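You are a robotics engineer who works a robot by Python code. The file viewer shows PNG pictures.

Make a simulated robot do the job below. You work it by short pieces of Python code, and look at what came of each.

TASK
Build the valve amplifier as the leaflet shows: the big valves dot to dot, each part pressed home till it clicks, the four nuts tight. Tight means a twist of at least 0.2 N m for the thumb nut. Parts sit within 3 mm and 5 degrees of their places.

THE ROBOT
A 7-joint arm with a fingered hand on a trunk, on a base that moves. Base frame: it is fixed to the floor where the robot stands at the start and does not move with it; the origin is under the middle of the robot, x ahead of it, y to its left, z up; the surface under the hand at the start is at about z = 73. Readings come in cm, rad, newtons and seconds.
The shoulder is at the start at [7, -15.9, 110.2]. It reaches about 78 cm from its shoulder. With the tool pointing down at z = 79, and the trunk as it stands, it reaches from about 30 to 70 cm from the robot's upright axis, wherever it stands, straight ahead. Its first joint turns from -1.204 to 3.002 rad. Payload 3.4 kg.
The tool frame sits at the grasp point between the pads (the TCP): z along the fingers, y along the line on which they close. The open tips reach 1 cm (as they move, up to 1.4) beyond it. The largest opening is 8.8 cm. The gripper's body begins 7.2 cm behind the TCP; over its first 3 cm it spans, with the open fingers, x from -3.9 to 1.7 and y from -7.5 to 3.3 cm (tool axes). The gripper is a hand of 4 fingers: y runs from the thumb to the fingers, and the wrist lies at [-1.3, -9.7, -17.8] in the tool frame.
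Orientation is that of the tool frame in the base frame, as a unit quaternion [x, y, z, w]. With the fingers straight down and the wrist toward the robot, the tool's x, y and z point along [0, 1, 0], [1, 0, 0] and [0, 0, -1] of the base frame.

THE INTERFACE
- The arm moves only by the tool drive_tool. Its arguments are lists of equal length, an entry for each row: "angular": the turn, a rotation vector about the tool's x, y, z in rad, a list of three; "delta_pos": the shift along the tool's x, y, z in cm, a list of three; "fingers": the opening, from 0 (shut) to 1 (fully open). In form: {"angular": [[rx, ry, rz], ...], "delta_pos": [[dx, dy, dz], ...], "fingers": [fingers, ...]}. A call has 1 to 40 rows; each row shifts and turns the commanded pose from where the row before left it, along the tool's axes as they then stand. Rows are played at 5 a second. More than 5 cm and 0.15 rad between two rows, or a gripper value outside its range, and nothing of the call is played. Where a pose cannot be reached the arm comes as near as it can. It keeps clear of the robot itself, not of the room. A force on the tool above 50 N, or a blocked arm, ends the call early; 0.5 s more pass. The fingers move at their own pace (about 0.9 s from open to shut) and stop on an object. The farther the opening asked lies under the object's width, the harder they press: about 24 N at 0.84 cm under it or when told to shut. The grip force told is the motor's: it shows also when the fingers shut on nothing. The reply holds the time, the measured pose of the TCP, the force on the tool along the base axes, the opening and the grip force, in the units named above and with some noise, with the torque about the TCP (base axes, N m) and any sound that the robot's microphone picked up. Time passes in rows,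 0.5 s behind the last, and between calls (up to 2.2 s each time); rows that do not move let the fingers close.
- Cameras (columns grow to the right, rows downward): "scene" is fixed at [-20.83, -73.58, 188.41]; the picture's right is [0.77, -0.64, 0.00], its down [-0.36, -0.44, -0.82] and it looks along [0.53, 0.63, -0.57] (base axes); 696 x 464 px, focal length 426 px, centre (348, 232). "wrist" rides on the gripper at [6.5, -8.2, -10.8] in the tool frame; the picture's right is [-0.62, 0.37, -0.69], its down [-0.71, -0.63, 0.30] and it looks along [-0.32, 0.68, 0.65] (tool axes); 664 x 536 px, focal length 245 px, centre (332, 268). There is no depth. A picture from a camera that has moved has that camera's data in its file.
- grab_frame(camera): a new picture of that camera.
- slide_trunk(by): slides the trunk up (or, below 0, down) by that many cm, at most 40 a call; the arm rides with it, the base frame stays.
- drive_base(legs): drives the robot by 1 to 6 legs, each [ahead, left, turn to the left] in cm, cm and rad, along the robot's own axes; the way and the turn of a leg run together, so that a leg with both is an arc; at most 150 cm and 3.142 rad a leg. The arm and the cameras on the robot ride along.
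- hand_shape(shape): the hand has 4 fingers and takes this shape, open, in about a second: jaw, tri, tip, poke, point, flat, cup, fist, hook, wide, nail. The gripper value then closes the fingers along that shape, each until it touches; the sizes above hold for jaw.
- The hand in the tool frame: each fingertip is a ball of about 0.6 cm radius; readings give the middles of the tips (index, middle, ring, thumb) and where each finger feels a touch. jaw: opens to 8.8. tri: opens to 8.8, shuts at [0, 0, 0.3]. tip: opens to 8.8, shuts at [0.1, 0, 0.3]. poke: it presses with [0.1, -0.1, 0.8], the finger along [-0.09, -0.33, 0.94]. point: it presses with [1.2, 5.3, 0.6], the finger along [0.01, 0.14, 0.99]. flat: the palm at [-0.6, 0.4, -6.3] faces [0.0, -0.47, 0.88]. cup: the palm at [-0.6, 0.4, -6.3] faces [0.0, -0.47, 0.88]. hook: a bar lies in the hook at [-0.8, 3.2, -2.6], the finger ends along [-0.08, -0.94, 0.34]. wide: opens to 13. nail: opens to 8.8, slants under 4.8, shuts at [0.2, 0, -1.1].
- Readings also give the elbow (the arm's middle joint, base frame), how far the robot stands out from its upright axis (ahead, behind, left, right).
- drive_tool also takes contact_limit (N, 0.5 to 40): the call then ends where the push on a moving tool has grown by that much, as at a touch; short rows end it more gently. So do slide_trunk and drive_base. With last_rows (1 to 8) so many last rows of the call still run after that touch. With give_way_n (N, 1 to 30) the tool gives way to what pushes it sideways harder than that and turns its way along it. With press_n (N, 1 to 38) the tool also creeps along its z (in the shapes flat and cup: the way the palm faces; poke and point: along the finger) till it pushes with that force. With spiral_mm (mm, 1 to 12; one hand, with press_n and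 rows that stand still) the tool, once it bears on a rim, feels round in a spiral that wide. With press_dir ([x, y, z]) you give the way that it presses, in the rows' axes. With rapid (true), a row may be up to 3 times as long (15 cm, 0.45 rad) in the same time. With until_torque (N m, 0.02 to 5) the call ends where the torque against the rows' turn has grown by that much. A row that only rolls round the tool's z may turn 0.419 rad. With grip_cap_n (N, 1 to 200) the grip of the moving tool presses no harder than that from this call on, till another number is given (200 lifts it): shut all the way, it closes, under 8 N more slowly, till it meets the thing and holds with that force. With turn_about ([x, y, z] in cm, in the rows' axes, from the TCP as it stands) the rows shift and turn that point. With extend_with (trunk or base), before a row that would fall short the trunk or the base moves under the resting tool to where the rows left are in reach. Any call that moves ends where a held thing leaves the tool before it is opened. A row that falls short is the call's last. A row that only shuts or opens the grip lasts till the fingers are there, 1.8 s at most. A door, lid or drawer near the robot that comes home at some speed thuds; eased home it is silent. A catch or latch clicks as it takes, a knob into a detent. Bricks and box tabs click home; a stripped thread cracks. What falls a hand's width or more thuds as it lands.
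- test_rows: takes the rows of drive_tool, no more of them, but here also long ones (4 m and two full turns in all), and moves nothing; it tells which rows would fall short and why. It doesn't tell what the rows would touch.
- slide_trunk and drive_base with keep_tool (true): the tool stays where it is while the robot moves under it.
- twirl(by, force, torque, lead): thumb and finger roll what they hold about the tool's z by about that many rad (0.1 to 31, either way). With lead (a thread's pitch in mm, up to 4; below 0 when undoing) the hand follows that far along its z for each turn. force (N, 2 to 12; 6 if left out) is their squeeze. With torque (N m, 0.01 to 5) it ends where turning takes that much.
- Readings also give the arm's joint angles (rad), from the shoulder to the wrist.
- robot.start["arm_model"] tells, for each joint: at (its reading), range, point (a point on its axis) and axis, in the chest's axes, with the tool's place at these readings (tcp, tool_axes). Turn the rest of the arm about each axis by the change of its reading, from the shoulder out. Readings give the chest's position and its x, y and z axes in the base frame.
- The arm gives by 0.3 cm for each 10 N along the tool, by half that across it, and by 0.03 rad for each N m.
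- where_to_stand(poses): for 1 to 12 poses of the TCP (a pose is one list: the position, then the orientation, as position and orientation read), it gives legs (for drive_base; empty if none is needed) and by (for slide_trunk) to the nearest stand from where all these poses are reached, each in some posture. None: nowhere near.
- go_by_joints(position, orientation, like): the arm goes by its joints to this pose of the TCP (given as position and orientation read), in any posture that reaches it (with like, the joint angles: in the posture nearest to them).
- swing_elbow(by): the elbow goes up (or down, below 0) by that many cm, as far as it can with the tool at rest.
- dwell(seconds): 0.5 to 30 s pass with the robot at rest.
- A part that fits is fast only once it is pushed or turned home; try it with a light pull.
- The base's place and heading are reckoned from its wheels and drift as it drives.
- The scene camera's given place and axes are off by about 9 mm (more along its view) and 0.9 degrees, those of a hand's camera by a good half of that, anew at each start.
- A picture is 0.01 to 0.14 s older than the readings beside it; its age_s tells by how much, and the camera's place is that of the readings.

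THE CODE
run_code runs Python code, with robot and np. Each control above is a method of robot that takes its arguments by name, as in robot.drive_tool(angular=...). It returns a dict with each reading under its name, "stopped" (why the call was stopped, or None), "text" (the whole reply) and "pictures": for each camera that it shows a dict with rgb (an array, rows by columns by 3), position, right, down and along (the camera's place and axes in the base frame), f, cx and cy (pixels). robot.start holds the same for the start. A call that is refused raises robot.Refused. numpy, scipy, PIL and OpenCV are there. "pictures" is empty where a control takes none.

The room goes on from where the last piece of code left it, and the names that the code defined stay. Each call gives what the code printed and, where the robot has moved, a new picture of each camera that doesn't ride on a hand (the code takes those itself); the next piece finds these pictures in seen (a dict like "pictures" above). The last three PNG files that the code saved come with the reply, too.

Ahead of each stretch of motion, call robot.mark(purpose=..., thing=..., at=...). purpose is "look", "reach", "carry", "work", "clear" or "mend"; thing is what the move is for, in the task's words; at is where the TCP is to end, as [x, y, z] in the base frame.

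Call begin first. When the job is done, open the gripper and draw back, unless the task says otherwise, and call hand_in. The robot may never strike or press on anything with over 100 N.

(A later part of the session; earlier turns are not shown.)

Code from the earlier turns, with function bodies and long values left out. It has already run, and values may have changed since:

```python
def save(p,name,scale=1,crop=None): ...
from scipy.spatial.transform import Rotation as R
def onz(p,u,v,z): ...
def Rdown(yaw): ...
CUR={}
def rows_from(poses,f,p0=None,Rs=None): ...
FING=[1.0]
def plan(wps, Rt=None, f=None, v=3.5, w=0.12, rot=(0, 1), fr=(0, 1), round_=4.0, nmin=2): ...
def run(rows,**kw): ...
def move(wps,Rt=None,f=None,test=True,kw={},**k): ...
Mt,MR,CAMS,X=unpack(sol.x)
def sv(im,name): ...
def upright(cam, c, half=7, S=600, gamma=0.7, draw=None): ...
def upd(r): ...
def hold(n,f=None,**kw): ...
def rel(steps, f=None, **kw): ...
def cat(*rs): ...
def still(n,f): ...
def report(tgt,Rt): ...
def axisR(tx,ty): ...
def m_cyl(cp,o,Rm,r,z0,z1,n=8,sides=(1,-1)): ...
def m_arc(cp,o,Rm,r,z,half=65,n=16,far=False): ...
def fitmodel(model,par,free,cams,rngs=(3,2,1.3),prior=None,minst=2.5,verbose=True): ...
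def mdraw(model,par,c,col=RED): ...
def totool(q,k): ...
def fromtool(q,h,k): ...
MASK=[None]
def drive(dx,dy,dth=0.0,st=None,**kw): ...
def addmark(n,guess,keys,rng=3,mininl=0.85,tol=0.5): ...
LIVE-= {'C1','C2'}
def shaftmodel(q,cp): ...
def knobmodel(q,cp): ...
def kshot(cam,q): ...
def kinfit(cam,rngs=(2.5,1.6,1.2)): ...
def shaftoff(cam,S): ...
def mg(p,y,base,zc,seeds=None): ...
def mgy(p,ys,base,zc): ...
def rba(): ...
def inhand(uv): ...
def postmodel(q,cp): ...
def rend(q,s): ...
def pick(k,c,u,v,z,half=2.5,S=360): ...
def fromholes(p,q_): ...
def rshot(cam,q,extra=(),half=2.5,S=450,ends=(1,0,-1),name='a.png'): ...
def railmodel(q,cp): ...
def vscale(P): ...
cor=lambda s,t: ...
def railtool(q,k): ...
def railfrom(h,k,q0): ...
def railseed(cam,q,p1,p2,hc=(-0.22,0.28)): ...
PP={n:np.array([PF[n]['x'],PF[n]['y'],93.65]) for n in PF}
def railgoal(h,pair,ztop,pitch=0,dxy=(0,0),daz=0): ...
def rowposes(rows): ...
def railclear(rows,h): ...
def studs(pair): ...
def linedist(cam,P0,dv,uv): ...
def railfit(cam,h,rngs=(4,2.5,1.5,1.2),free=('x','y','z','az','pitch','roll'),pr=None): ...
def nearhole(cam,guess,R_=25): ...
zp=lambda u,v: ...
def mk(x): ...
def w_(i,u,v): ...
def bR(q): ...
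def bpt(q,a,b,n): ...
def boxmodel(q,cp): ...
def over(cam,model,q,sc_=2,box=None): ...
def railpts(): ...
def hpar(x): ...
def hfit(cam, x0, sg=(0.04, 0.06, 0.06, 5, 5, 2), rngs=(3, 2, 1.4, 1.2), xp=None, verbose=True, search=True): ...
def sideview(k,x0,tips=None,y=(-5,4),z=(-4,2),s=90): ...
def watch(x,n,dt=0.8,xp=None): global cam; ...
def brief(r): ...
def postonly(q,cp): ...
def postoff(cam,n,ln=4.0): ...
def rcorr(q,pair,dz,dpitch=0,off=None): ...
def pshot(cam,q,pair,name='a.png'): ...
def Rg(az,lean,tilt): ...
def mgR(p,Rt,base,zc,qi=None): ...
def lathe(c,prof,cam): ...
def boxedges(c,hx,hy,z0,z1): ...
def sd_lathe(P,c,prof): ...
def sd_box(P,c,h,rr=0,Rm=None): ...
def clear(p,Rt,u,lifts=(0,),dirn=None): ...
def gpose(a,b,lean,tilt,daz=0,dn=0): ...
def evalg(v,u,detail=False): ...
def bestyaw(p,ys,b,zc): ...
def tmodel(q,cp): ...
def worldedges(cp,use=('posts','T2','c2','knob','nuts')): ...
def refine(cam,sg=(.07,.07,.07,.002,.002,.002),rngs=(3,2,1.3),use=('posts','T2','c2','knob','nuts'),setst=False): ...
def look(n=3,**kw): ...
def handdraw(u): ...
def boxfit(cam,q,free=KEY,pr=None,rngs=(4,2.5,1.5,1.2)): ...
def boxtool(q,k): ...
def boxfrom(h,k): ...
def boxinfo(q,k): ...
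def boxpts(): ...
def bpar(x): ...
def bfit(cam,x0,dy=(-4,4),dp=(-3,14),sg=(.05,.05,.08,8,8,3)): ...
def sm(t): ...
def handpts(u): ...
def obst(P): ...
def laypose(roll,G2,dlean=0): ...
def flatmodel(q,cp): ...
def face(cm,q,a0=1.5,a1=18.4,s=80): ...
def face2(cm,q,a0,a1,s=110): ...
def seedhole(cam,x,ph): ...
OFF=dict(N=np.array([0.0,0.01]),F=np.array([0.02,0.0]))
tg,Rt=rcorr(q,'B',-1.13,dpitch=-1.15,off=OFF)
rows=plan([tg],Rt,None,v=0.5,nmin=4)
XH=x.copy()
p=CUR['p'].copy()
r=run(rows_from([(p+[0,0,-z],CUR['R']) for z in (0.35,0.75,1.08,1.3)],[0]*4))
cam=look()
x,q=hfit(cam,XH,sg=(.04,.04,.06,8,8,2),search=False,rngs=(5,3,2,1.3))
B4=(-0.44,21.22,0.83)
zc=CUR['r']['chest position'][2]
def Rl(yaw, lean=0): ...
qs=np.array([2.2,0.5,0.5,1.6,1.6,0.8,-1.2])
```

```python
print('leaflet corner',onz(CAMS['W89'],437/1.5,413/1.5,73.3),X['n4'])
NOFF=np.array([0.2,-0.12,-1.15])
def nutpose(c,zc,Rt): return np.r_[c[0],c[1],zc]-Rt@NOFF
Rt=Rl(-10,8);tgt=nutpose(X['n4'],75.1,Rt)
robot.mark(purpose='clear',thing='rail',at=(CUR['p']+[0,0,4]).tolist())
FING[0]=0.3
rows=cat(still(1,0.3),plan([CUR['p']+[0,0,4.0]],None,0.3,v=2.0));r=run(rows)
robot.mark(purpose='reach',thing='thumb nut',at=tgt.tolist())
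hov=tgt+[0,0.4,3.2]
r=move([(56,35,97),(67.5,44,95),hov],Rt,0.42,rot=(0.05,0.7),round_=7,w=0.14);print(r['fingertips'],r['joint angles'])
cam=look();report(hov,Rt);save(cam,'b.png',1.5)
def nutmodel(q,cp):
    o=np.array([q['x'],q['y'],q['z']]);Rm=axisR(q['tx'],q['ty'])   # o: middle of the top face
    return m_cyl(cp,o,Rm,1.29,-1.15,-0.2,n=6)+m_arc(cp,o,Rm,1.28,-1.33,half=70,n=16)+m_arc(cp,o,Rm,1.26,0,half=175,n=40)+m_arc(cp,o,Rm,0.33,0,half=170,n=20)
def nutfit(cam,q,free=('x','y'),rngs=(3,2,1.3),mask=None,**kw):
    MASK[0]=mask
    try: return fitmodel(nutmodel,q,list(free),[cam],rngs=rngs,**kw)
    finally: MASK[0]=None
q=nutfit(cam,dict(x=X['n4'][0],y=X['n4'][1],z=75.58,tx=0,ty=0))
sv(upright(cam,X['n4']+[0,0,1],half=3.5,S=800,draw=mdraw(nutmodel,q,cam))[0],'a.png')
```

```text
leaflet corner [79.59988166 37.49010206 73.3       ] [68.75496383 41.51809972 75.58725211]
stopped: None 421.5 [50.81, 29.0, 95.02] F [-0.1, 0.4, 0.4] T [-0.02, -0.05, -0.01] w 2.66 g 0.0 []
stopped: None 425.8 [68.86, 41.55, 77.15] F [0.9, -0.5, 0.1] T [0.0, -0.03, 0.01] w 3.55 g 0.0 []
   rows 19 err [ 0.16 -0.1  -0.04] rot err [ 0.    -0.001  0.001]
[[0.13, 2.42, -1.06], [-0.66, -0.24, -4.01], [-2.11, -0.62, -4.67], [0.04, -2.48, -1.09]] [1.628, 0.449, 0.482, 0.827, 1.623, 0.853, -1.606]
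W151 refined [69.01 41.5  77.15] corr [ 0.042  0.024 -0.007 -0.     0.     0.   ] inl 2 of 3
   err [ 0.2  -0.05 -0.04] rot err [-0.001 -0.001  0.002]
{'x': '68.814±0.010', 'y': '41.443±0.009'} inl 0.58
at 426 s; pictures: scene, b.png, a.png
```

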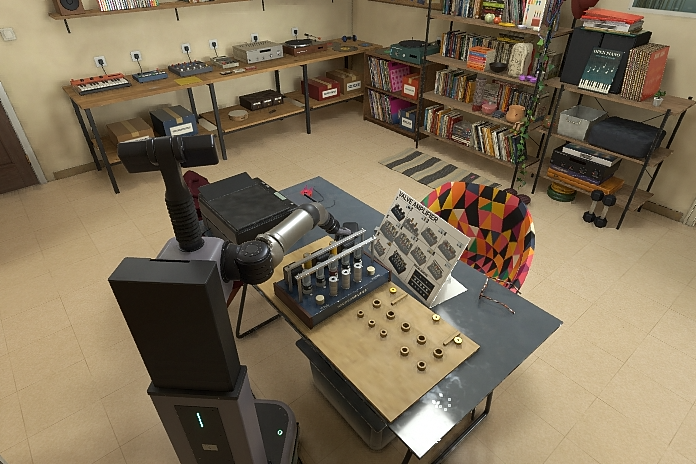

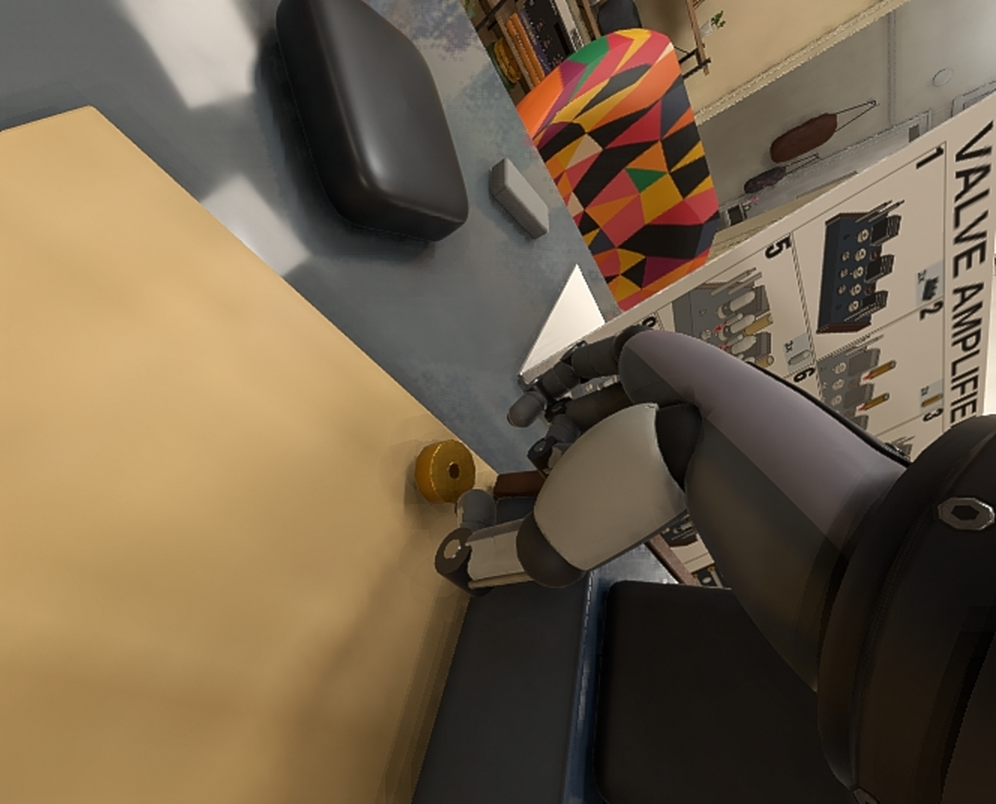

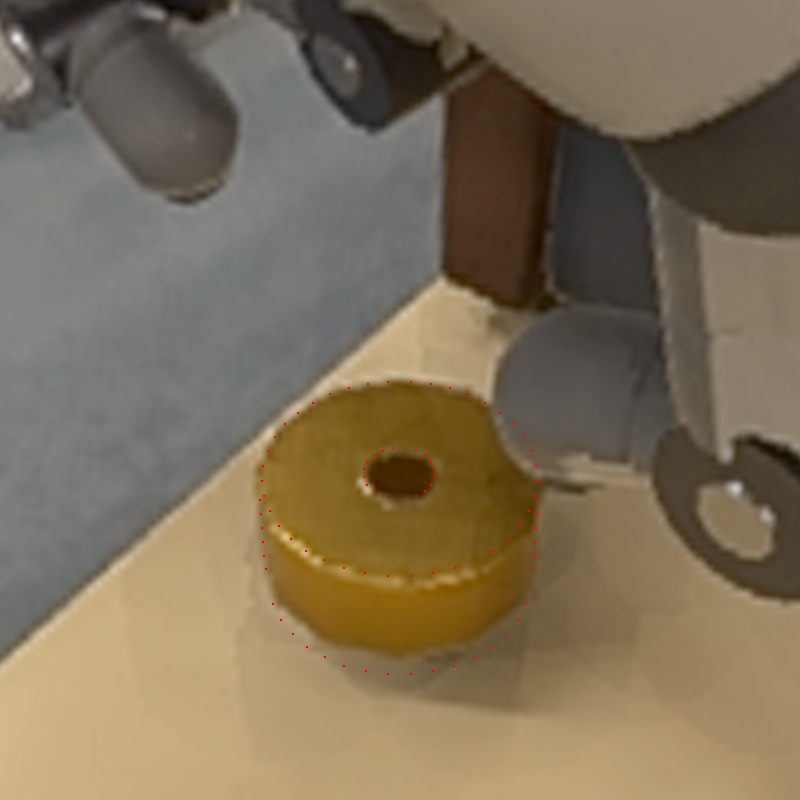

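```python
def nutmodel(q,cp):
    o=np.array([q['x'],q['y'],q['z']]);Rm=axisR(q['tx'],q['ty'])   # o: middle of the top face
    return m_cyl(cp,o,Rm,1.28,-0.9,-0.2,n=6)+m_arc(cp,o,Rm,1.26,-q.get('h',1.05),half=70,n=16)+m_arc(cp,o,Rm,1.26,0,half=175,n=40)+m_arc(cp,o,Rm,0.34,0,half=170,n=24)
q=nutfit(cam,dict(q,h=1.05),free=('x','y','h'),rngs=(2,1.3))
NQ=dict(q);tgt=nutpose((q['x'],q['y']),75.05,Rt)
r=move([tgt],Rt,0.42,v=1.0,nmin=5)
r=hold(1,0.0,grip_cap_n=6);print(r['fingertips'])
LIVE.discard('n4')
cam=look(use=('posts','T2','c2','knob'));report(tgt,Rt)
sv(upright(cam,X['n4'],half=3,S=800,draw=mdraw(nutmodel,q,cam))[0],'a.png');save(cam,'b.png',1.5)
```

```text
{'x': '68.820±0.007', 'y': '41.447±0.009', 'h': '1.101±0.018'} inl 0.59
stopped: None 427.4 [68.46, 41.45, 74.02] F [-0.5, 3.8, 0.4] T [-0.11, -0.03, 0.01] w 3.55 g 0.1 ['touch: [-, -, [-3.13, 2.15, -2.89], -]']
   rows 6 err [-0.3   0.28  0.08] rot err [-0.004 -0.001  0.005]
stopped: None 429.1 [68.42, 41.42, 74.05] F [-0.2, 2.0, 0.5] T [-0.03, -0.01, 0.03] w 2.04 g 5.6 ['mean force: [0.1, 2.96, 0.93]', 'touch: [[0.04, 1.14, -0.78], -, [-3.21, 1.84, -2.91], [0.31, -1.33, -1.26]]']
[[0.25, 1.57, -1.05], [-0.7, -0.29, -4.48], [-2.09, -0.6, -5.08], [0.12, -1.76, -1.19]]
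W152 refined [68.62 41.27 74.04] corr [0. 0. 0. 0. 0. 0.] inl 0 of 0
   err [-0.26  0.2   0.1 ] rot err [-0.001 -0.001  0.004]
at 429 s; pictures: scene, a.png, b.png
```

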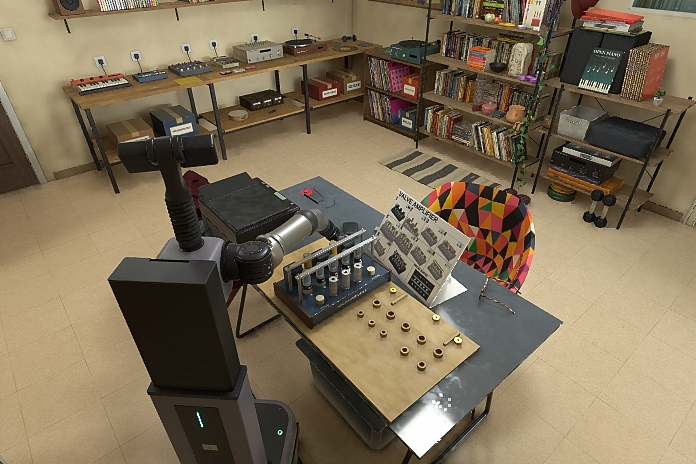

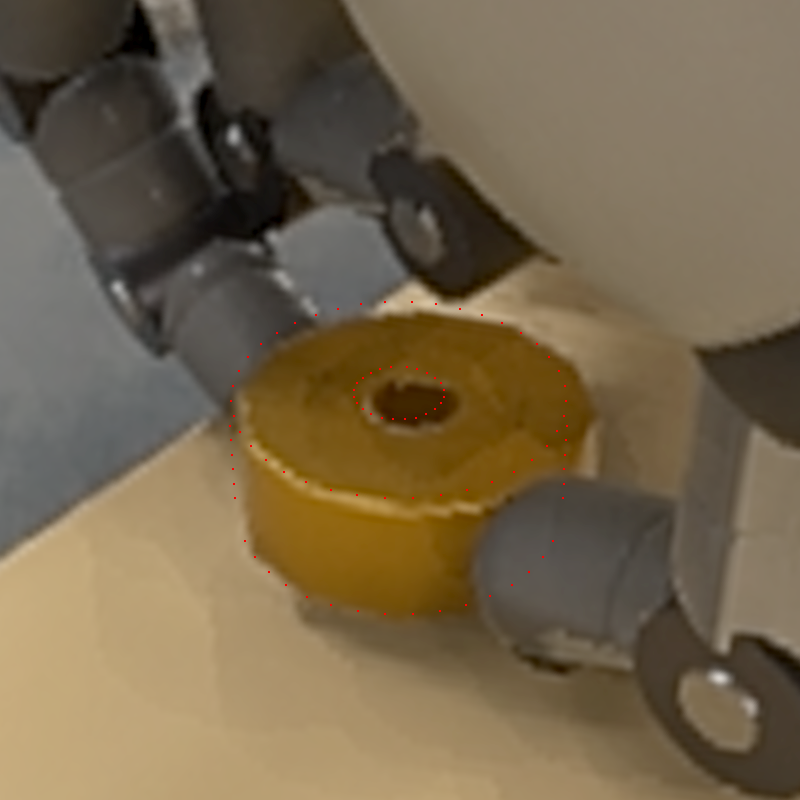

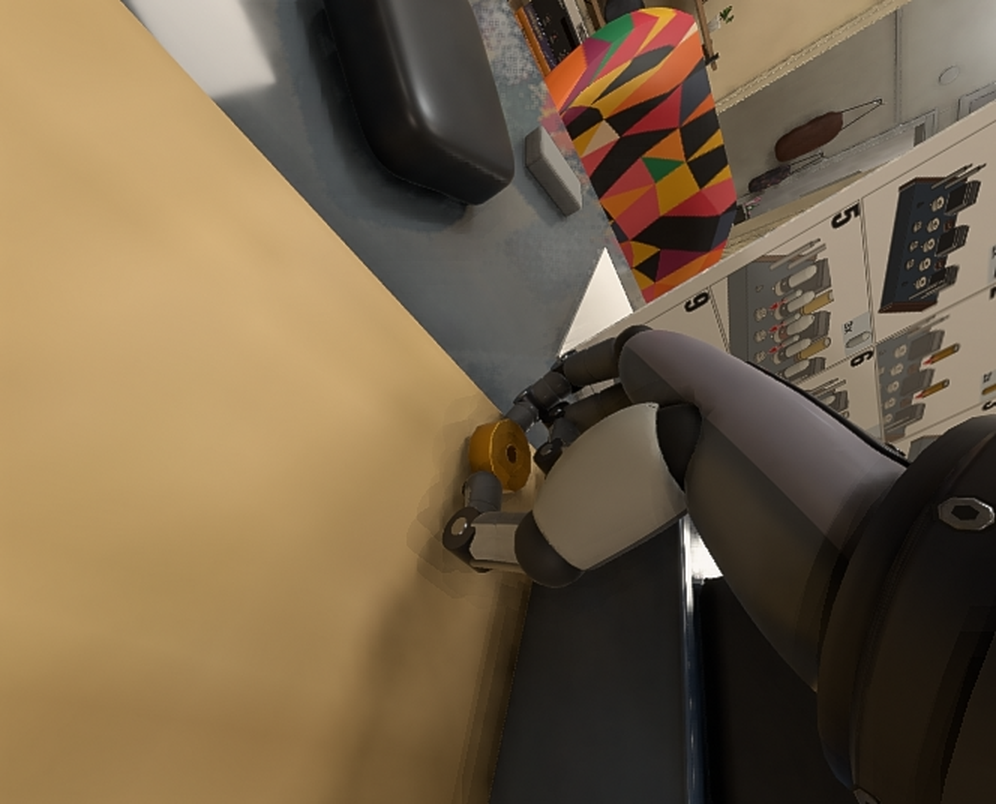

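```python
THN=np.array([[305,318],[322,312],[336,322],[350,340],[360,395],[290,385],[292,345]])
q=nutfit(cam,dict(NQ,x=NQ['x']-0.1,y=NQ['y']-0.05,h=1.1),free=('x','y','tx','ty'),mask=THN,prior=dict(tx=.03,ty=.03))
HN=totool(q,cam['key']);print(np.round(HN[0],2),np.round(HN[1][:,2],3))
def nutgoal(h,S,ztop,yaw,lean=None):
    Rt=Rdown(yaw);a=Rt@h[1][:,2];Rt=R.from_rotvec(np.cross(a,[0,0,1.])).as_matrix()@Rt
    return np.r_[S[:2],ztop]-Rt@h[0],Rt
hov,Rt=nutgoal(HN,PP['FB'],96.6,-20);print(hov,Rt[:,2])
robot.mark(purpose='carry',thing='thumb nut',at=(hov-[0,0,1.8]).tolist())
r=move([CUR['p']+[0,1.2,4],(68.4,41.5,96.5),(hov[0],hov[1]+1.5,96.0),hov],Rt,0.0,rot=(0.3,0.9),round_=6);print(r['fingertips'],r['joint angles'])
cam=look();report(hov,Rt)
q=nutfit(cam,fromtool(NQ,HN,cam['key']),free=('x','y','tx','ty'),mask=THN,prior=dict(tx=.03,ty=.03));print(np.round(totool(q,cam['key'])[0],2))
def studmodel(q,cp):
    o=np.array([q['x'],q['y'],0]);return m_cyl(cp,o,np.eye(3),0.29,92.7,93.5,n=8)+m_arc(cp,o,np.eye(3),0.23,93.66,half=50,n=6,far=True)+m_cyl(cp,o,np.eye(3),0.6,86,90,n=8)
def studoff(cam,n):
    f=fitmodel(studmodel,dict(x=PP[n][0],y=PP[n][1]),['x','y'],[cam],rngs=(2,1.4),prior=dict(x=.04,y=.04),verbose=False);print(n,'stud seen at',np.round([f['x'],f['y']],3),'off',np.round([f['x']-PP[n][0],f['y']-PP[n][1]],3));return f
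f=studoff(cam,'FB')
def nshot(cam,q,f,name='a.png'): sv(upright(cam,np.r_[f['x'],f['y'],94.2],half=3.6,S=850,draw=mdraw(nutmodel,q,cam)+mdraw(studmodel,f,cam,(0,255,0)))[0],name)
nshot(cam,q,f);save(cam,'b.png',1.5)
```

```text
{'x': '68.668±0.008', 'y': '41.440±0.006', 'tx': '0.008±0.009', 'ty': '-0.023±0.008'} inl 0.58
[-0.04  0.02 -1.55] [-0.161  0.013 -0.987]
[68.29904276 29.23249759 95.06772064] [-0.04277548 -0.15483946 -0.98701317]
stopped: None 432.2 [68.35, 29.12, 94.84] F [-0.5, 0.1, 0.2] T [-0.01, 0.01, 0.03] w 2.1 g 3.0 ['touch: [[0.11, 1.13, -0.92], -, -, [0.14, -1.38, -1.08]]']
   rows 13 err [ 0.14 -0.21 -0.23] rot err [ 0.002  0.001 -0.002]
[[0.21, 1.51, -0.99], [-0.73, -0.31, -4.59], [-2.3, -0.53, -5.19], [0.21, -1.8, -1.1]] [2.381, 0.785, 0.243, 1.429, 1.536, 1.129, -1.588]
W153 refined [68.38 28.98 94.9 ] corr [-0.103 -0.111 -0.018 -0.002  0.    -0.   ] inl 39 of 64
   err [ 0.08 -0.25 -0.17] rot err [ 0.     0.002 -0.002]
{'x': '68.417±0.009', 'y': '29.227±0.009', 'tx': '-0.048±0.014', 'ty': '0.002±0.008'} inl 0.55
[-0.01 -0.03 -1.55]
FB stud seen at [68.381 29.483] off [0.008 0.056]
at 432 s; pictures: scene, a.png, b.png
```

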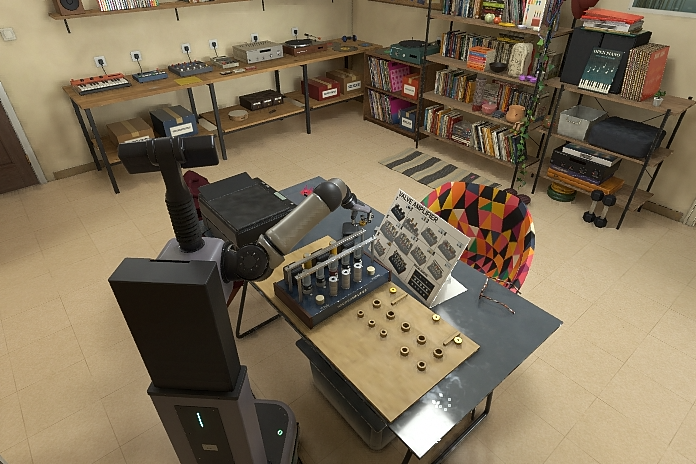

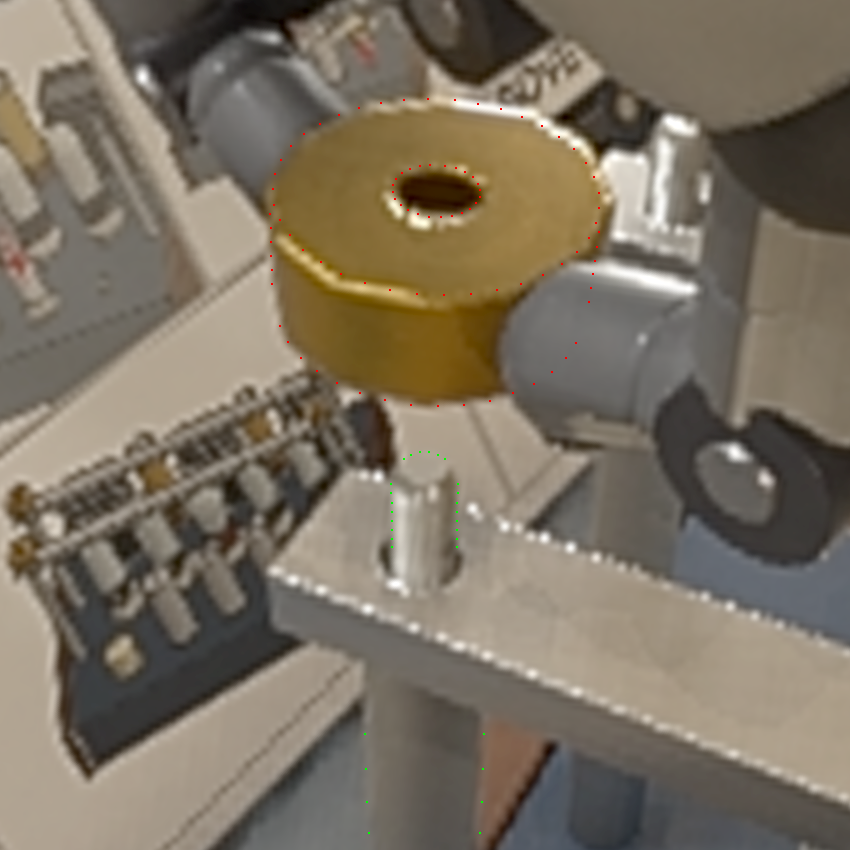

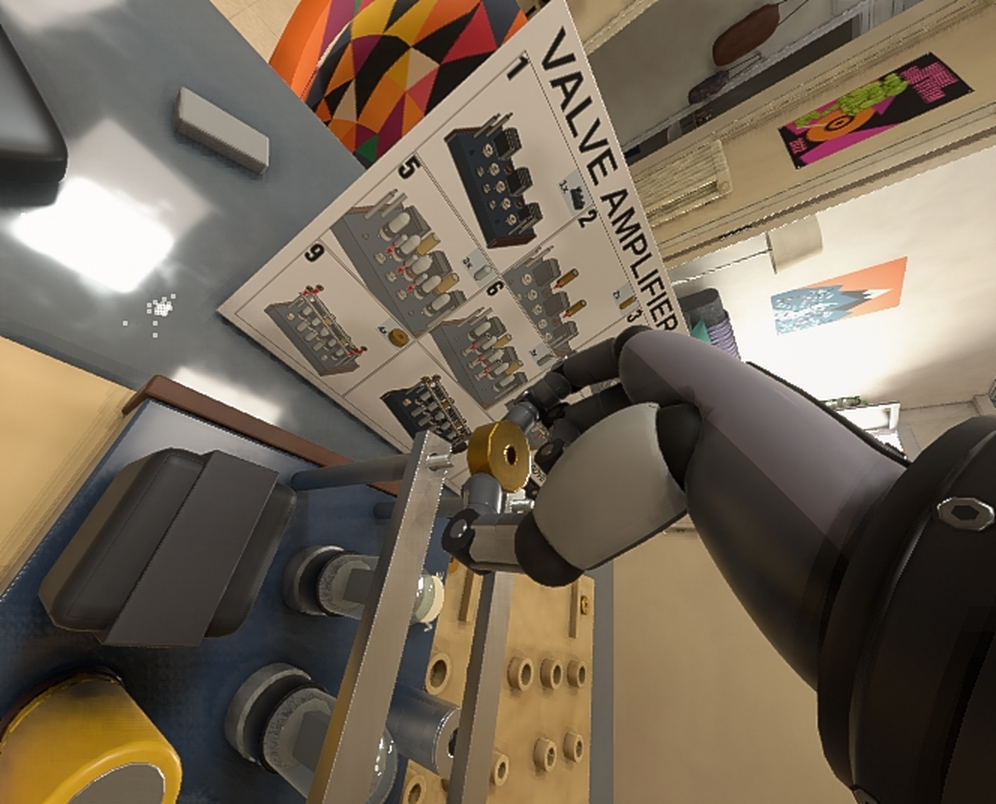

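```python
def nuthand(cam,h,ymid=None,pr=0.03):
    k=cam['key'];r=CUR['r'];ft=np.array(r['fingertips']);ym=(ft[0,1]+ft[3,1])/2+0.01 if ymid is None else ymid
    q=nutfit(cam,fromtool(NQ,h,k),free=('x','y','tx','ty'),mask=THN,prior=dict(tx=pr,ty=pr),verbose=False)
    for it in range(2):
        h2=totool(q,k);c=h2[0]-0.5*h2[1][:,2];d=Mt-h2[0];s=(ym-c[1])/d[1];h2=(h2[0]+s*d,h2[1])
        q=nutfit(cam,fromtool(q,h2,k),free=('x','y','tx','ty'),mask=THN,prior=dict(tx=pr,ty=pr),rngs=(1.5,1.2),verbose=False)
    h2=totool(q,k);b=np.array([q['x'],q['y'],q['z']])-1.36*axisR(q['tx'],q['ty'])[:,2]
    print('nut top in tool',np.round(h2[0],2),'tilt',np.round([q['tx'],q['ty']],3),'bottom',np.round(b,2));return q,h2,b
q,HN,b=nuthand(cam,HN)
S=np.array([f['x'],f['y']])
r=move([CUR['p']+np.r_[S-b[:2],93.85-b[2]]],None,0.0,v=0.6,nmin=4);print(r['fingertips'])
cam=look();q,HN,b=nuthand(cam,HN);f=studoff(cam,'FB');nshot(cam,q,f)
```

```text
nut top in tool [ 0.06 -0.15 -1.68] tilt [-0.039  0.011] bottom [68.39 29.33 95.18]
stopped: None 433.5 [68.27, 29.22, 93.69] F [0.6, -0.1, -0.3] T [-0.03, 0.0, 0.01] w 2.1 g 3.2 ['touch: [[0.15, 1.17, -0.94], -, -, [0.33, -1.33, -1.14]]']
   rows 4 err [-0.02 -0.02  0.13] rot err 
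[[0.21, 1.51, -0.99], [-0.73, -0.31, -4.59], [-2.3, -0.53, -5.19], [0.21, -1.8, -1.1]]
W154 refined [68.38 29.06 93.65] corr [-0.041 -0.092 -0.04  -0.002 -0.    -0.   ] inl 37 of 58
nut top in tool [ 0.05 -0.15 -1.67] tilt [-0.032  0.012] bottom [68.37 29.4  93.93]
FB stud seen at [68.415 29.418] off [ 0.042 -0.009]
at 434 s; pictures: scene, a.png
```

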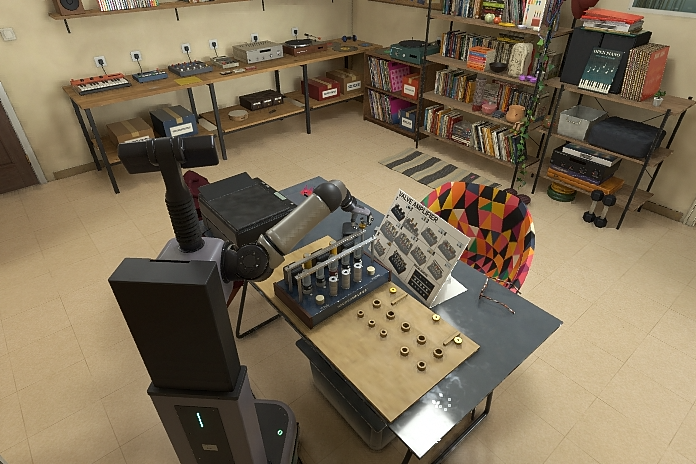

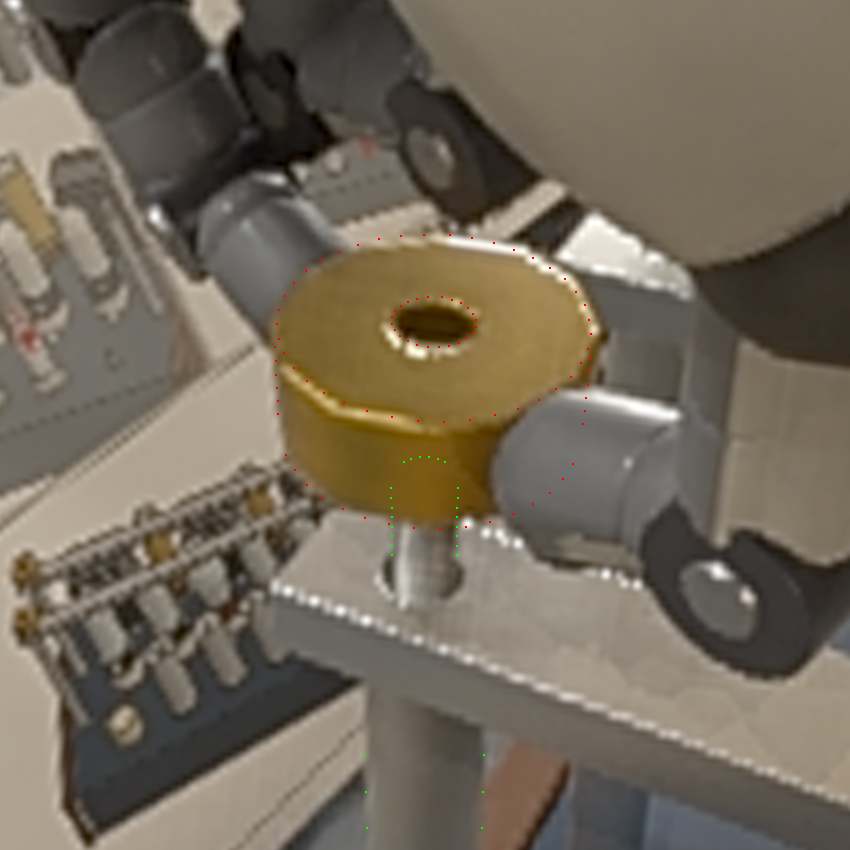

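```python
robot.mark(purpose='work',thing='thumb nut',at=(CUR['p']-[0,0,1.4]).tolist())
r=rel([(0.04,0.03,-0.2),(0,0,-0.2)])
dn=(CUR['R'].T@np.array([0,0,-1.])).tolist()
r=hold(4,press_n=2.0,press_dir=dn);print(r['text'][-250:])
cam=look();q,HN,b=nuthand(cam,HN);f=studoff(cam,'FB');nshot(cam,q,f)
```

```text
stopped: None 434.5 [68.35, 29.38, 93.13] F [0.6, -0.1, -1.1] T [-0.01, -0.01, 0.01] w 2.1 g 2.9 ['touch: [[0.09, 1.14, -0.88], -, -, [0.2, -1.31, -1.05]]']
stopped: None 435.8 [68.45, 29.32, 92.94] F [0.6, -0.7, 0.5] T [-0.03, 0.03, 0.02] w 2.1 g 3.0 ['mean force: [-0.16, 0.06, -0.18]', 'touch: [[0.2, 1.18, -0.88], -, -, [0.28, -1.39, -1.01]]']
runk travel left (down, up): [-74.4, 9.6]
robot x, y, heading: [-0.44, 21.22, 0.83]
stands out: [58.4, 25.5, 24.5, 49.7]
chest position: [-0.06, 21.14, 111.98]
chest axes: [[0.6767, 0.7363, -0.0007], [-0.7363, 0.6767, 0.0017], [0.0017, -0.0006, 1.0]]
W155 refined [68.45 29.19 92.94] corr [-0.093 -0.003  0.01  -0.001  0.001  0.   ] inl 25 of 47
nut top in tool [ 0.06 -0.17 -1.69] tilt [-0.064  0.057] bottom [68.48 29.49 93.24]
FB stud seen at [68.4   29.425] off [ 0.026 -0.003]
at 436 s; pictures: scene, a.png
```

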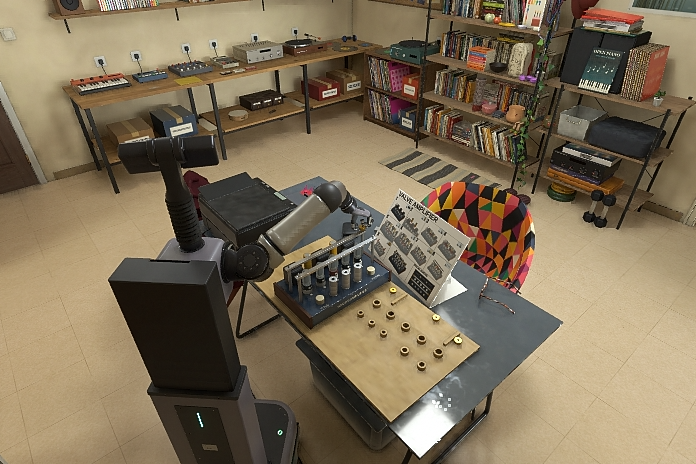

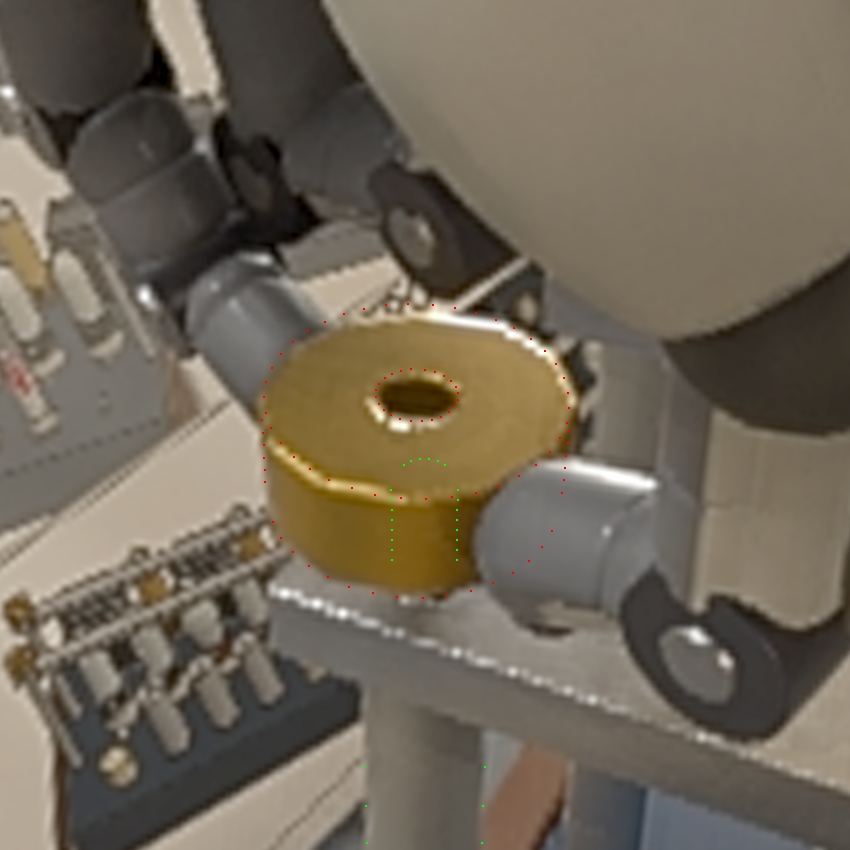

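```python
r=hold(6,press_n=2.5,press_dir=dn)
cam=look();q,HN,b=nuthand(cam,HN);f=studoff(cam,'FB');nshot(cam,q,f);print(r['fingertips'])
```

```text
stopped: None 437.2 [68.38, 29.25, 92.52] F [-0.7, -0.5, 1.2] T [0.03, 0.02, -0.01] w 2.1 g 3.5 ['mean force: [-0.1, -0.67, 0.43]', 'touch: [[0.21, 1.25, -1.13], -, -, [0.2, -1.35, -1.2]]']
W156 refined [68.4  29.16 92.53] corr [-0.111 -0.029 -0.013 -0.    -0.     0.001] inl 29 of 42
nut top in tool [ 0.06 -0.16 -1.79] tilt [-0.013  0.058] bottom [68.37 29.46 92.93]
FB stud seen at [68.447 29.293] off [ 0.073 -0.134]
[[0.22, 1.47, -1.07], [-0.73, -0.31, -4.59], [-2.3, -0.53, -5.19], [0.21, -1.79, -1.25]]
at 437 s; pictures: scene, a.png
```

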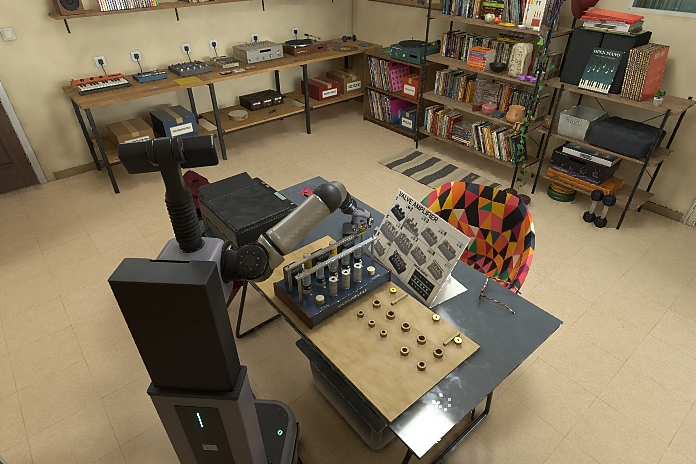

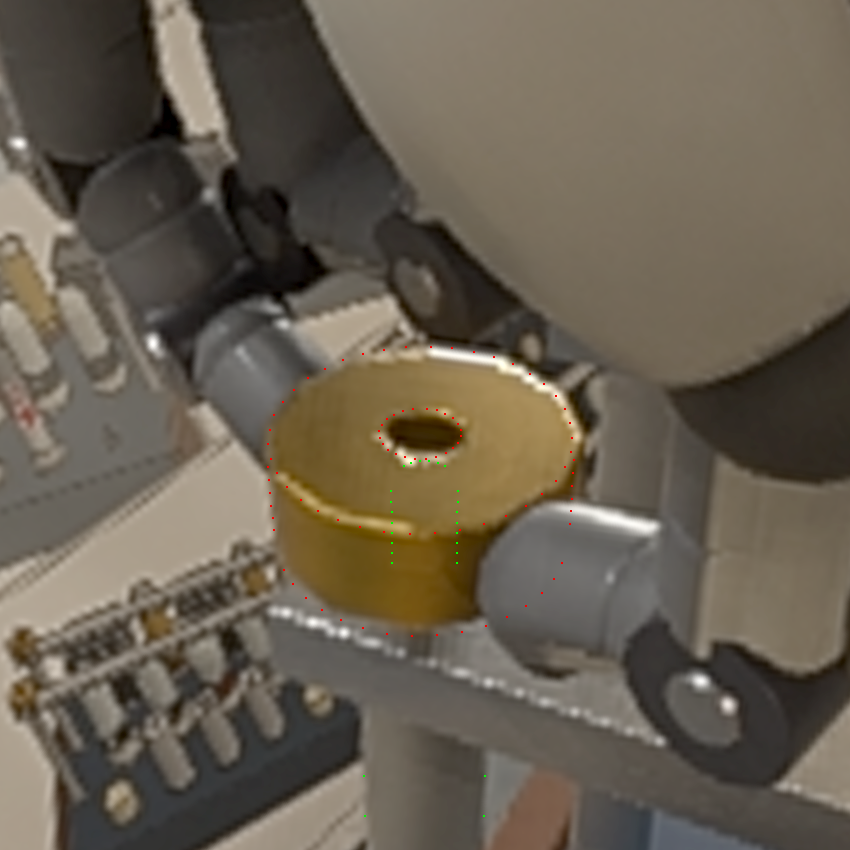

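```python
import inspect
print(CUR['r']['text'])
print(CUR['p'],CUR['R'])
cam=look(); save(cam,'a.png',1.6)
q,h2,b=nuthand(cam,HN)
sv(upright(cam,np.r_[PP['FB'][:2],94.0],half=4.5,S=900)[0],'b.png')
```

```text
clock: 437.2
position: [68.38, 29.25, 92.52]
orientation: [0.817, 0.572, -0.062, 0.05]
contact_force: [-0.7, -0.5, 1.2]
mean force: [-0.1, -0.67, 0.43]
wrist_torque: [0.03, 0.02, -0.01]
width: 2.1
grasp_force: 3.5
shape: nail
fingertips: [[0.22, 1.47, -1.07], [-0.73, -0.31, -4.59], [-2.3, -0.53, -5.19], [0.21, -1.79, -1.25]]
touch: [[0.21, 1.25, -1.13], -, -, [0.2, -1.35, -1.2]]
joint angles: [2.314, 0.778, 0.248, 1.414, 1.52, 1.089, -1.548]
elbow: [41.55, 15.41, 123.92]
joints allow a turn about the tool's z of: [1.047, -1.047]
trunk travel left (down, up): [-74.4, 9.6]
robot x, y, heading: [-0.44, 21.22, 0.83]
stands out: [58.4, 25.5, 24.5, 49.7]
chest position: [-0.06, 21.19, 111.8]
chest axes: [[0.6767, 0.7363, -0.0002], [-0.7363, 0.6767, 0.0014], [0.0012, -0.0008, 1.0]]
[68.40461248 29.15742144 92.53239068] [[ 0.33990876  0.93937156 -0.04520077]
 [ 0.92669986 -0.34274007 -0.15413182]
 [-0.16027916  0.01050321 -0.98701584]]
W157 refined [68.4  29.16 92.53] corr [-0.111 -0.03  -0.013 -0.    -0.     0.001] inl 29 of 42
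nut top in tool [ 0.06 -0.16 -1.79] tilt [-0.013  0.058] bottom [68.37 29.46 92.93]
at 437 s; pictures: a.png, b.png
```

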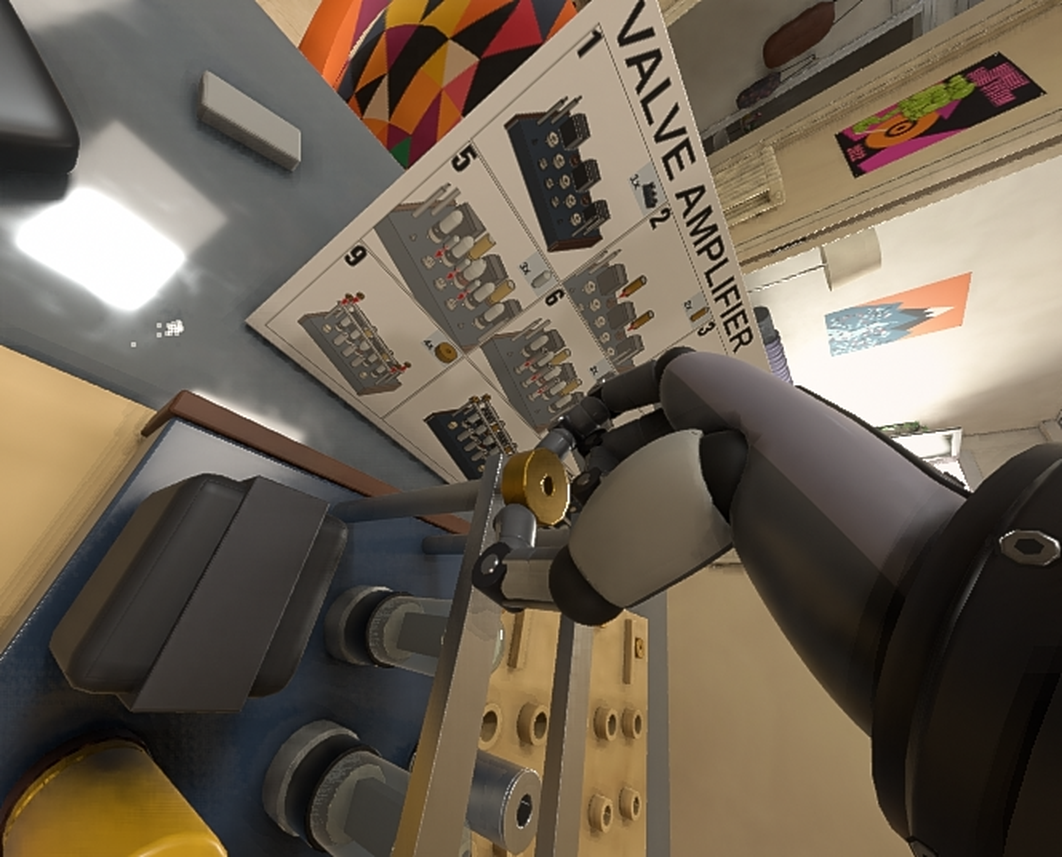

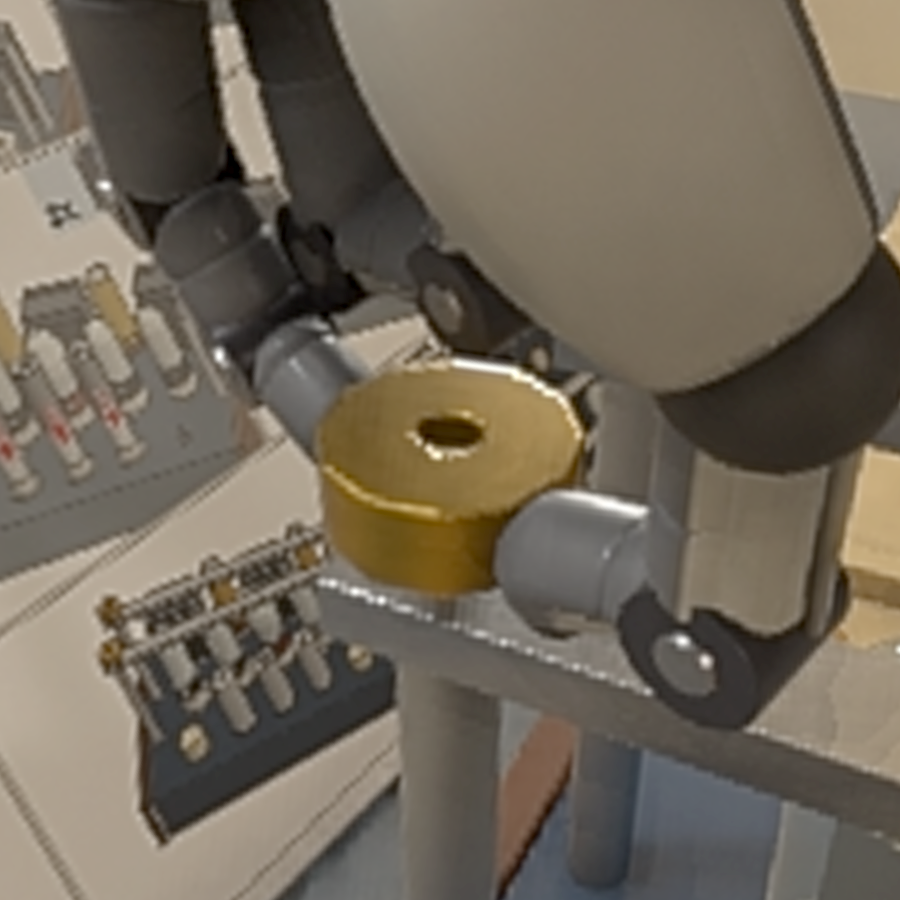

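```python
Rt=Rdown(-20);tgt=nutpose(PP['FB'],93.92,Rt);print(tgt)
robot.mark(purpose='work',thing='thumb nut',at=tgt.tolist())
FING[0]=0.38
rows=cat(still(1,0.38),plan([tgt],Rt,0.38,v=1.0,w=0.06,nmin=3))
print(robot.test_rows(**rows)['text'])
r=run(rows);report(tgt,Rt);print(r['fingertips'])
cam=look()
q=nutfit(cam,dict(q),free=('x','y','z','tx','ty'),mask=THN,prior=dict(tx=.05,ty=.05,x=.05,y=.05))
print(q)
sv(upright(cam,np.r_[PP['FB'][:2],94.0],half=4.5,S=900,draw=mdraw(nutmodel,q,cam))[0],'b.png')
```

```text
[68.41753105 29.19838554 92.77      ]
every row is in reach
fingertips at the last pose, as now bent (base frame): [[69.9, 29.1, 93.9], [67.9, 28.8, 97.4], [67.2, 27.5, 98.0], [66.8, 30.2, 94.0]]
stopped: None 439.4 [68.43, 29.37, 92.63] F [-0.2, -0.4, -1.1] T [0.03, 0.0, 0.01] w 3.33 g 0.0 []
   err [ 0.1   0.07 -0.14] rot err [ 0.003 -0.    -0.003]
[[0.09, 2.31, -1.01], [-0.65, -0.31, -3.98], [-2.12, -0.63, -4.73], [0.11, -2.34, -1.06]]
W158 refined [68.38 29.24 92.73] corr [-0.102  0.027 -0.05   0.001 -0.    -0.   ] inl 36 of 58
{'x': '68.341±0.021', 'y': '29.537±0.030', 'z': '94.348±0.033', 'tx': '-0.053±0.015', 'ty': '0.002±0.013'} inl 0.62
{'x': np.float64(68.34133102285456), 'y': np.float64(29.537070340083826), 'z': np.float64(94.34793713483832), 'tx': np.float64(-0.05346128641945876), 'ty': np.float64(0.0015994479858469797), 'h': np.float64(1.1014350361923317), 'th': np.float64(349.7271466542867)}
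at 439 s; pictures: scene, b.png
```

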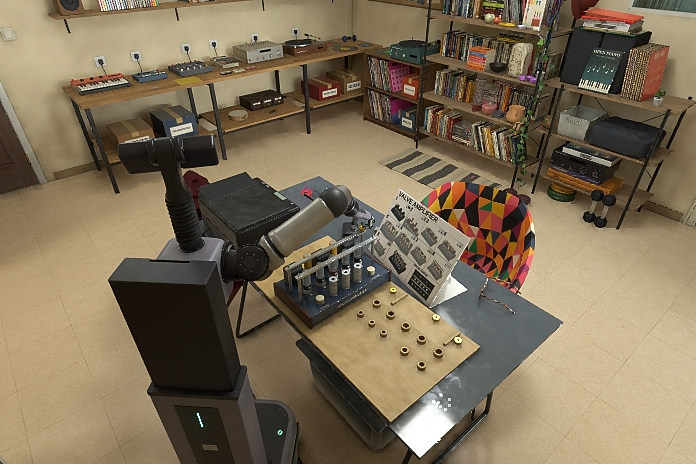

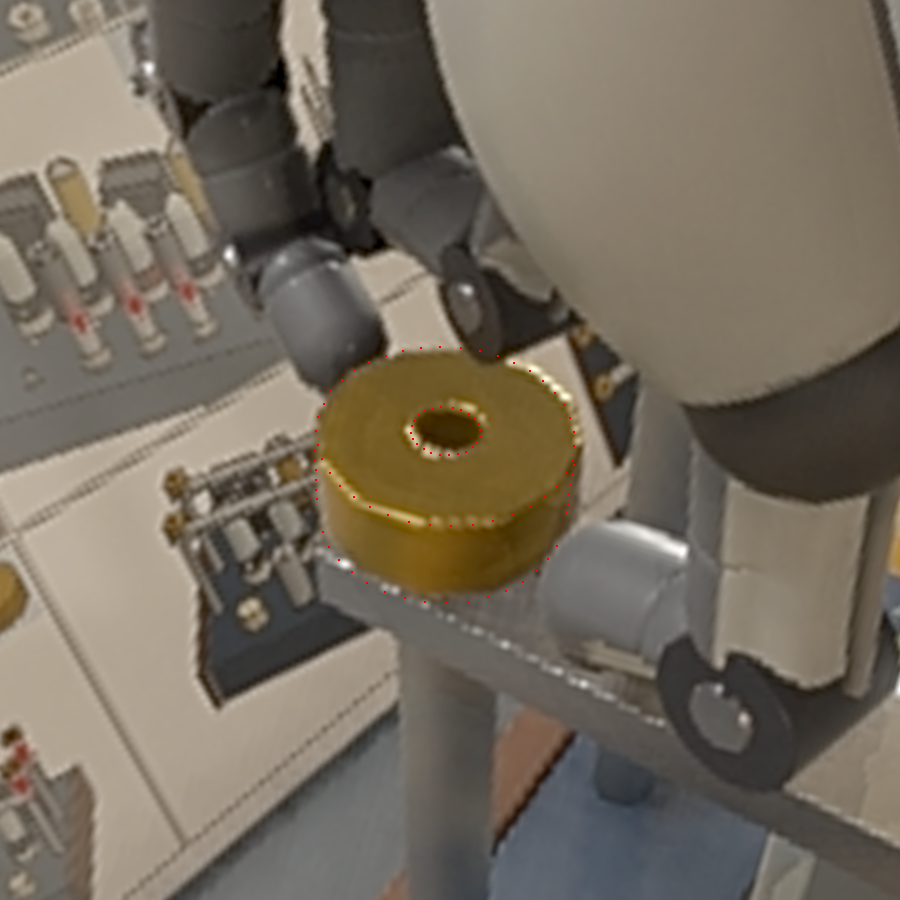

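```python
robot.mark(purpose='work',thing='thumb nut',at=(CUR['p']-[0,0,0.6]).tolist())
r=upd(robot.twirl(by=12.6,lead=1.0,torque=0.25,force=6));print(r['text'])
def nutz(n,z0=94.2,show=True):
    cam=look()
    S=PP[n];best=None
    for z in np.arange(93.4,94.6,0.2):
        q=nutfit(cam,dict(x=S[0],y=S[1],z=z,tx=0,ty=0,h=1.1),free=('z',),mask=THN,verbose=False,rngs=(2,1.3))
        print(round(z,2),round(q['z'],2),end=' | ')
    q=nutfit(cam,dict(x=S[0],y=S[1],z=z0,tx=0,ty=0,h=1.1),free=('x','y','z'),mask=THN,prior=dict(x=.03,y=.03),rngs=(4,3,2,1.3))
    if show: sv(upright(cam,np.r_[S[:2],93.6],half=4.5,S=900,draw=mdraw(nutmodel,q,cam))[0],'b.png')
    return q
q=nutz('FB')
```

```text
clock: 487.5
position: [68.36, 29.34, 92.46]
orientation: [0.819, 0.573, 0.001, -0.001]
contact_force: [0.7, -0.4, -0.3]
mean force: [0.28, -0.73, 0.02]
wrist_torque: [0.02, 0.01, 0.03]
width: 2.73
grasp_force: 0.2
shape: nail
fingertips: [[0.55, 2.07, -1.05], [-0.74, -0.28, -4.26], [-2.1, -0.63, -4.93], [-0.15, -2.05, -1.08]]
joint angles: [2.412, 0.878, 0.211, 1.517, 1.431, 0.986, -1.436]
elbow: [41.16, 11.48, 123.63]
trunk travel left (down, up): [-74.2, 9.8]
robot x, y, heading: [-0.44, 21.22, 0.83]
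stands out: [56.5, 25.5, 24.5, 50.1]
chest position: [-0.02, 21.2, 111.8]
chest axes: [[0.6766, 0.7363, -0.0005], [-0.7363, 0.6766, 0.0016], [0.0015, -0.0007, 1.0]]
fingers rolled: 12.566
strokes: 23
W159 refined [68.45 29.24 92.5 ] corr [-0.099  0.021 -0.023  0.001 -0.     0.001] inl 44 of 59
93.4 93.42 | 93.6 93.42 | 93.8 93.94 | 94.0 94.0 | 94.2 94.01 | 94.4 94.51 | {'x': '68.502±0.028', 'y': '29.284±0.037', 'z': '93.816±0.044'} inl 0.54
at 487 s; pictures: scene, b.png
```

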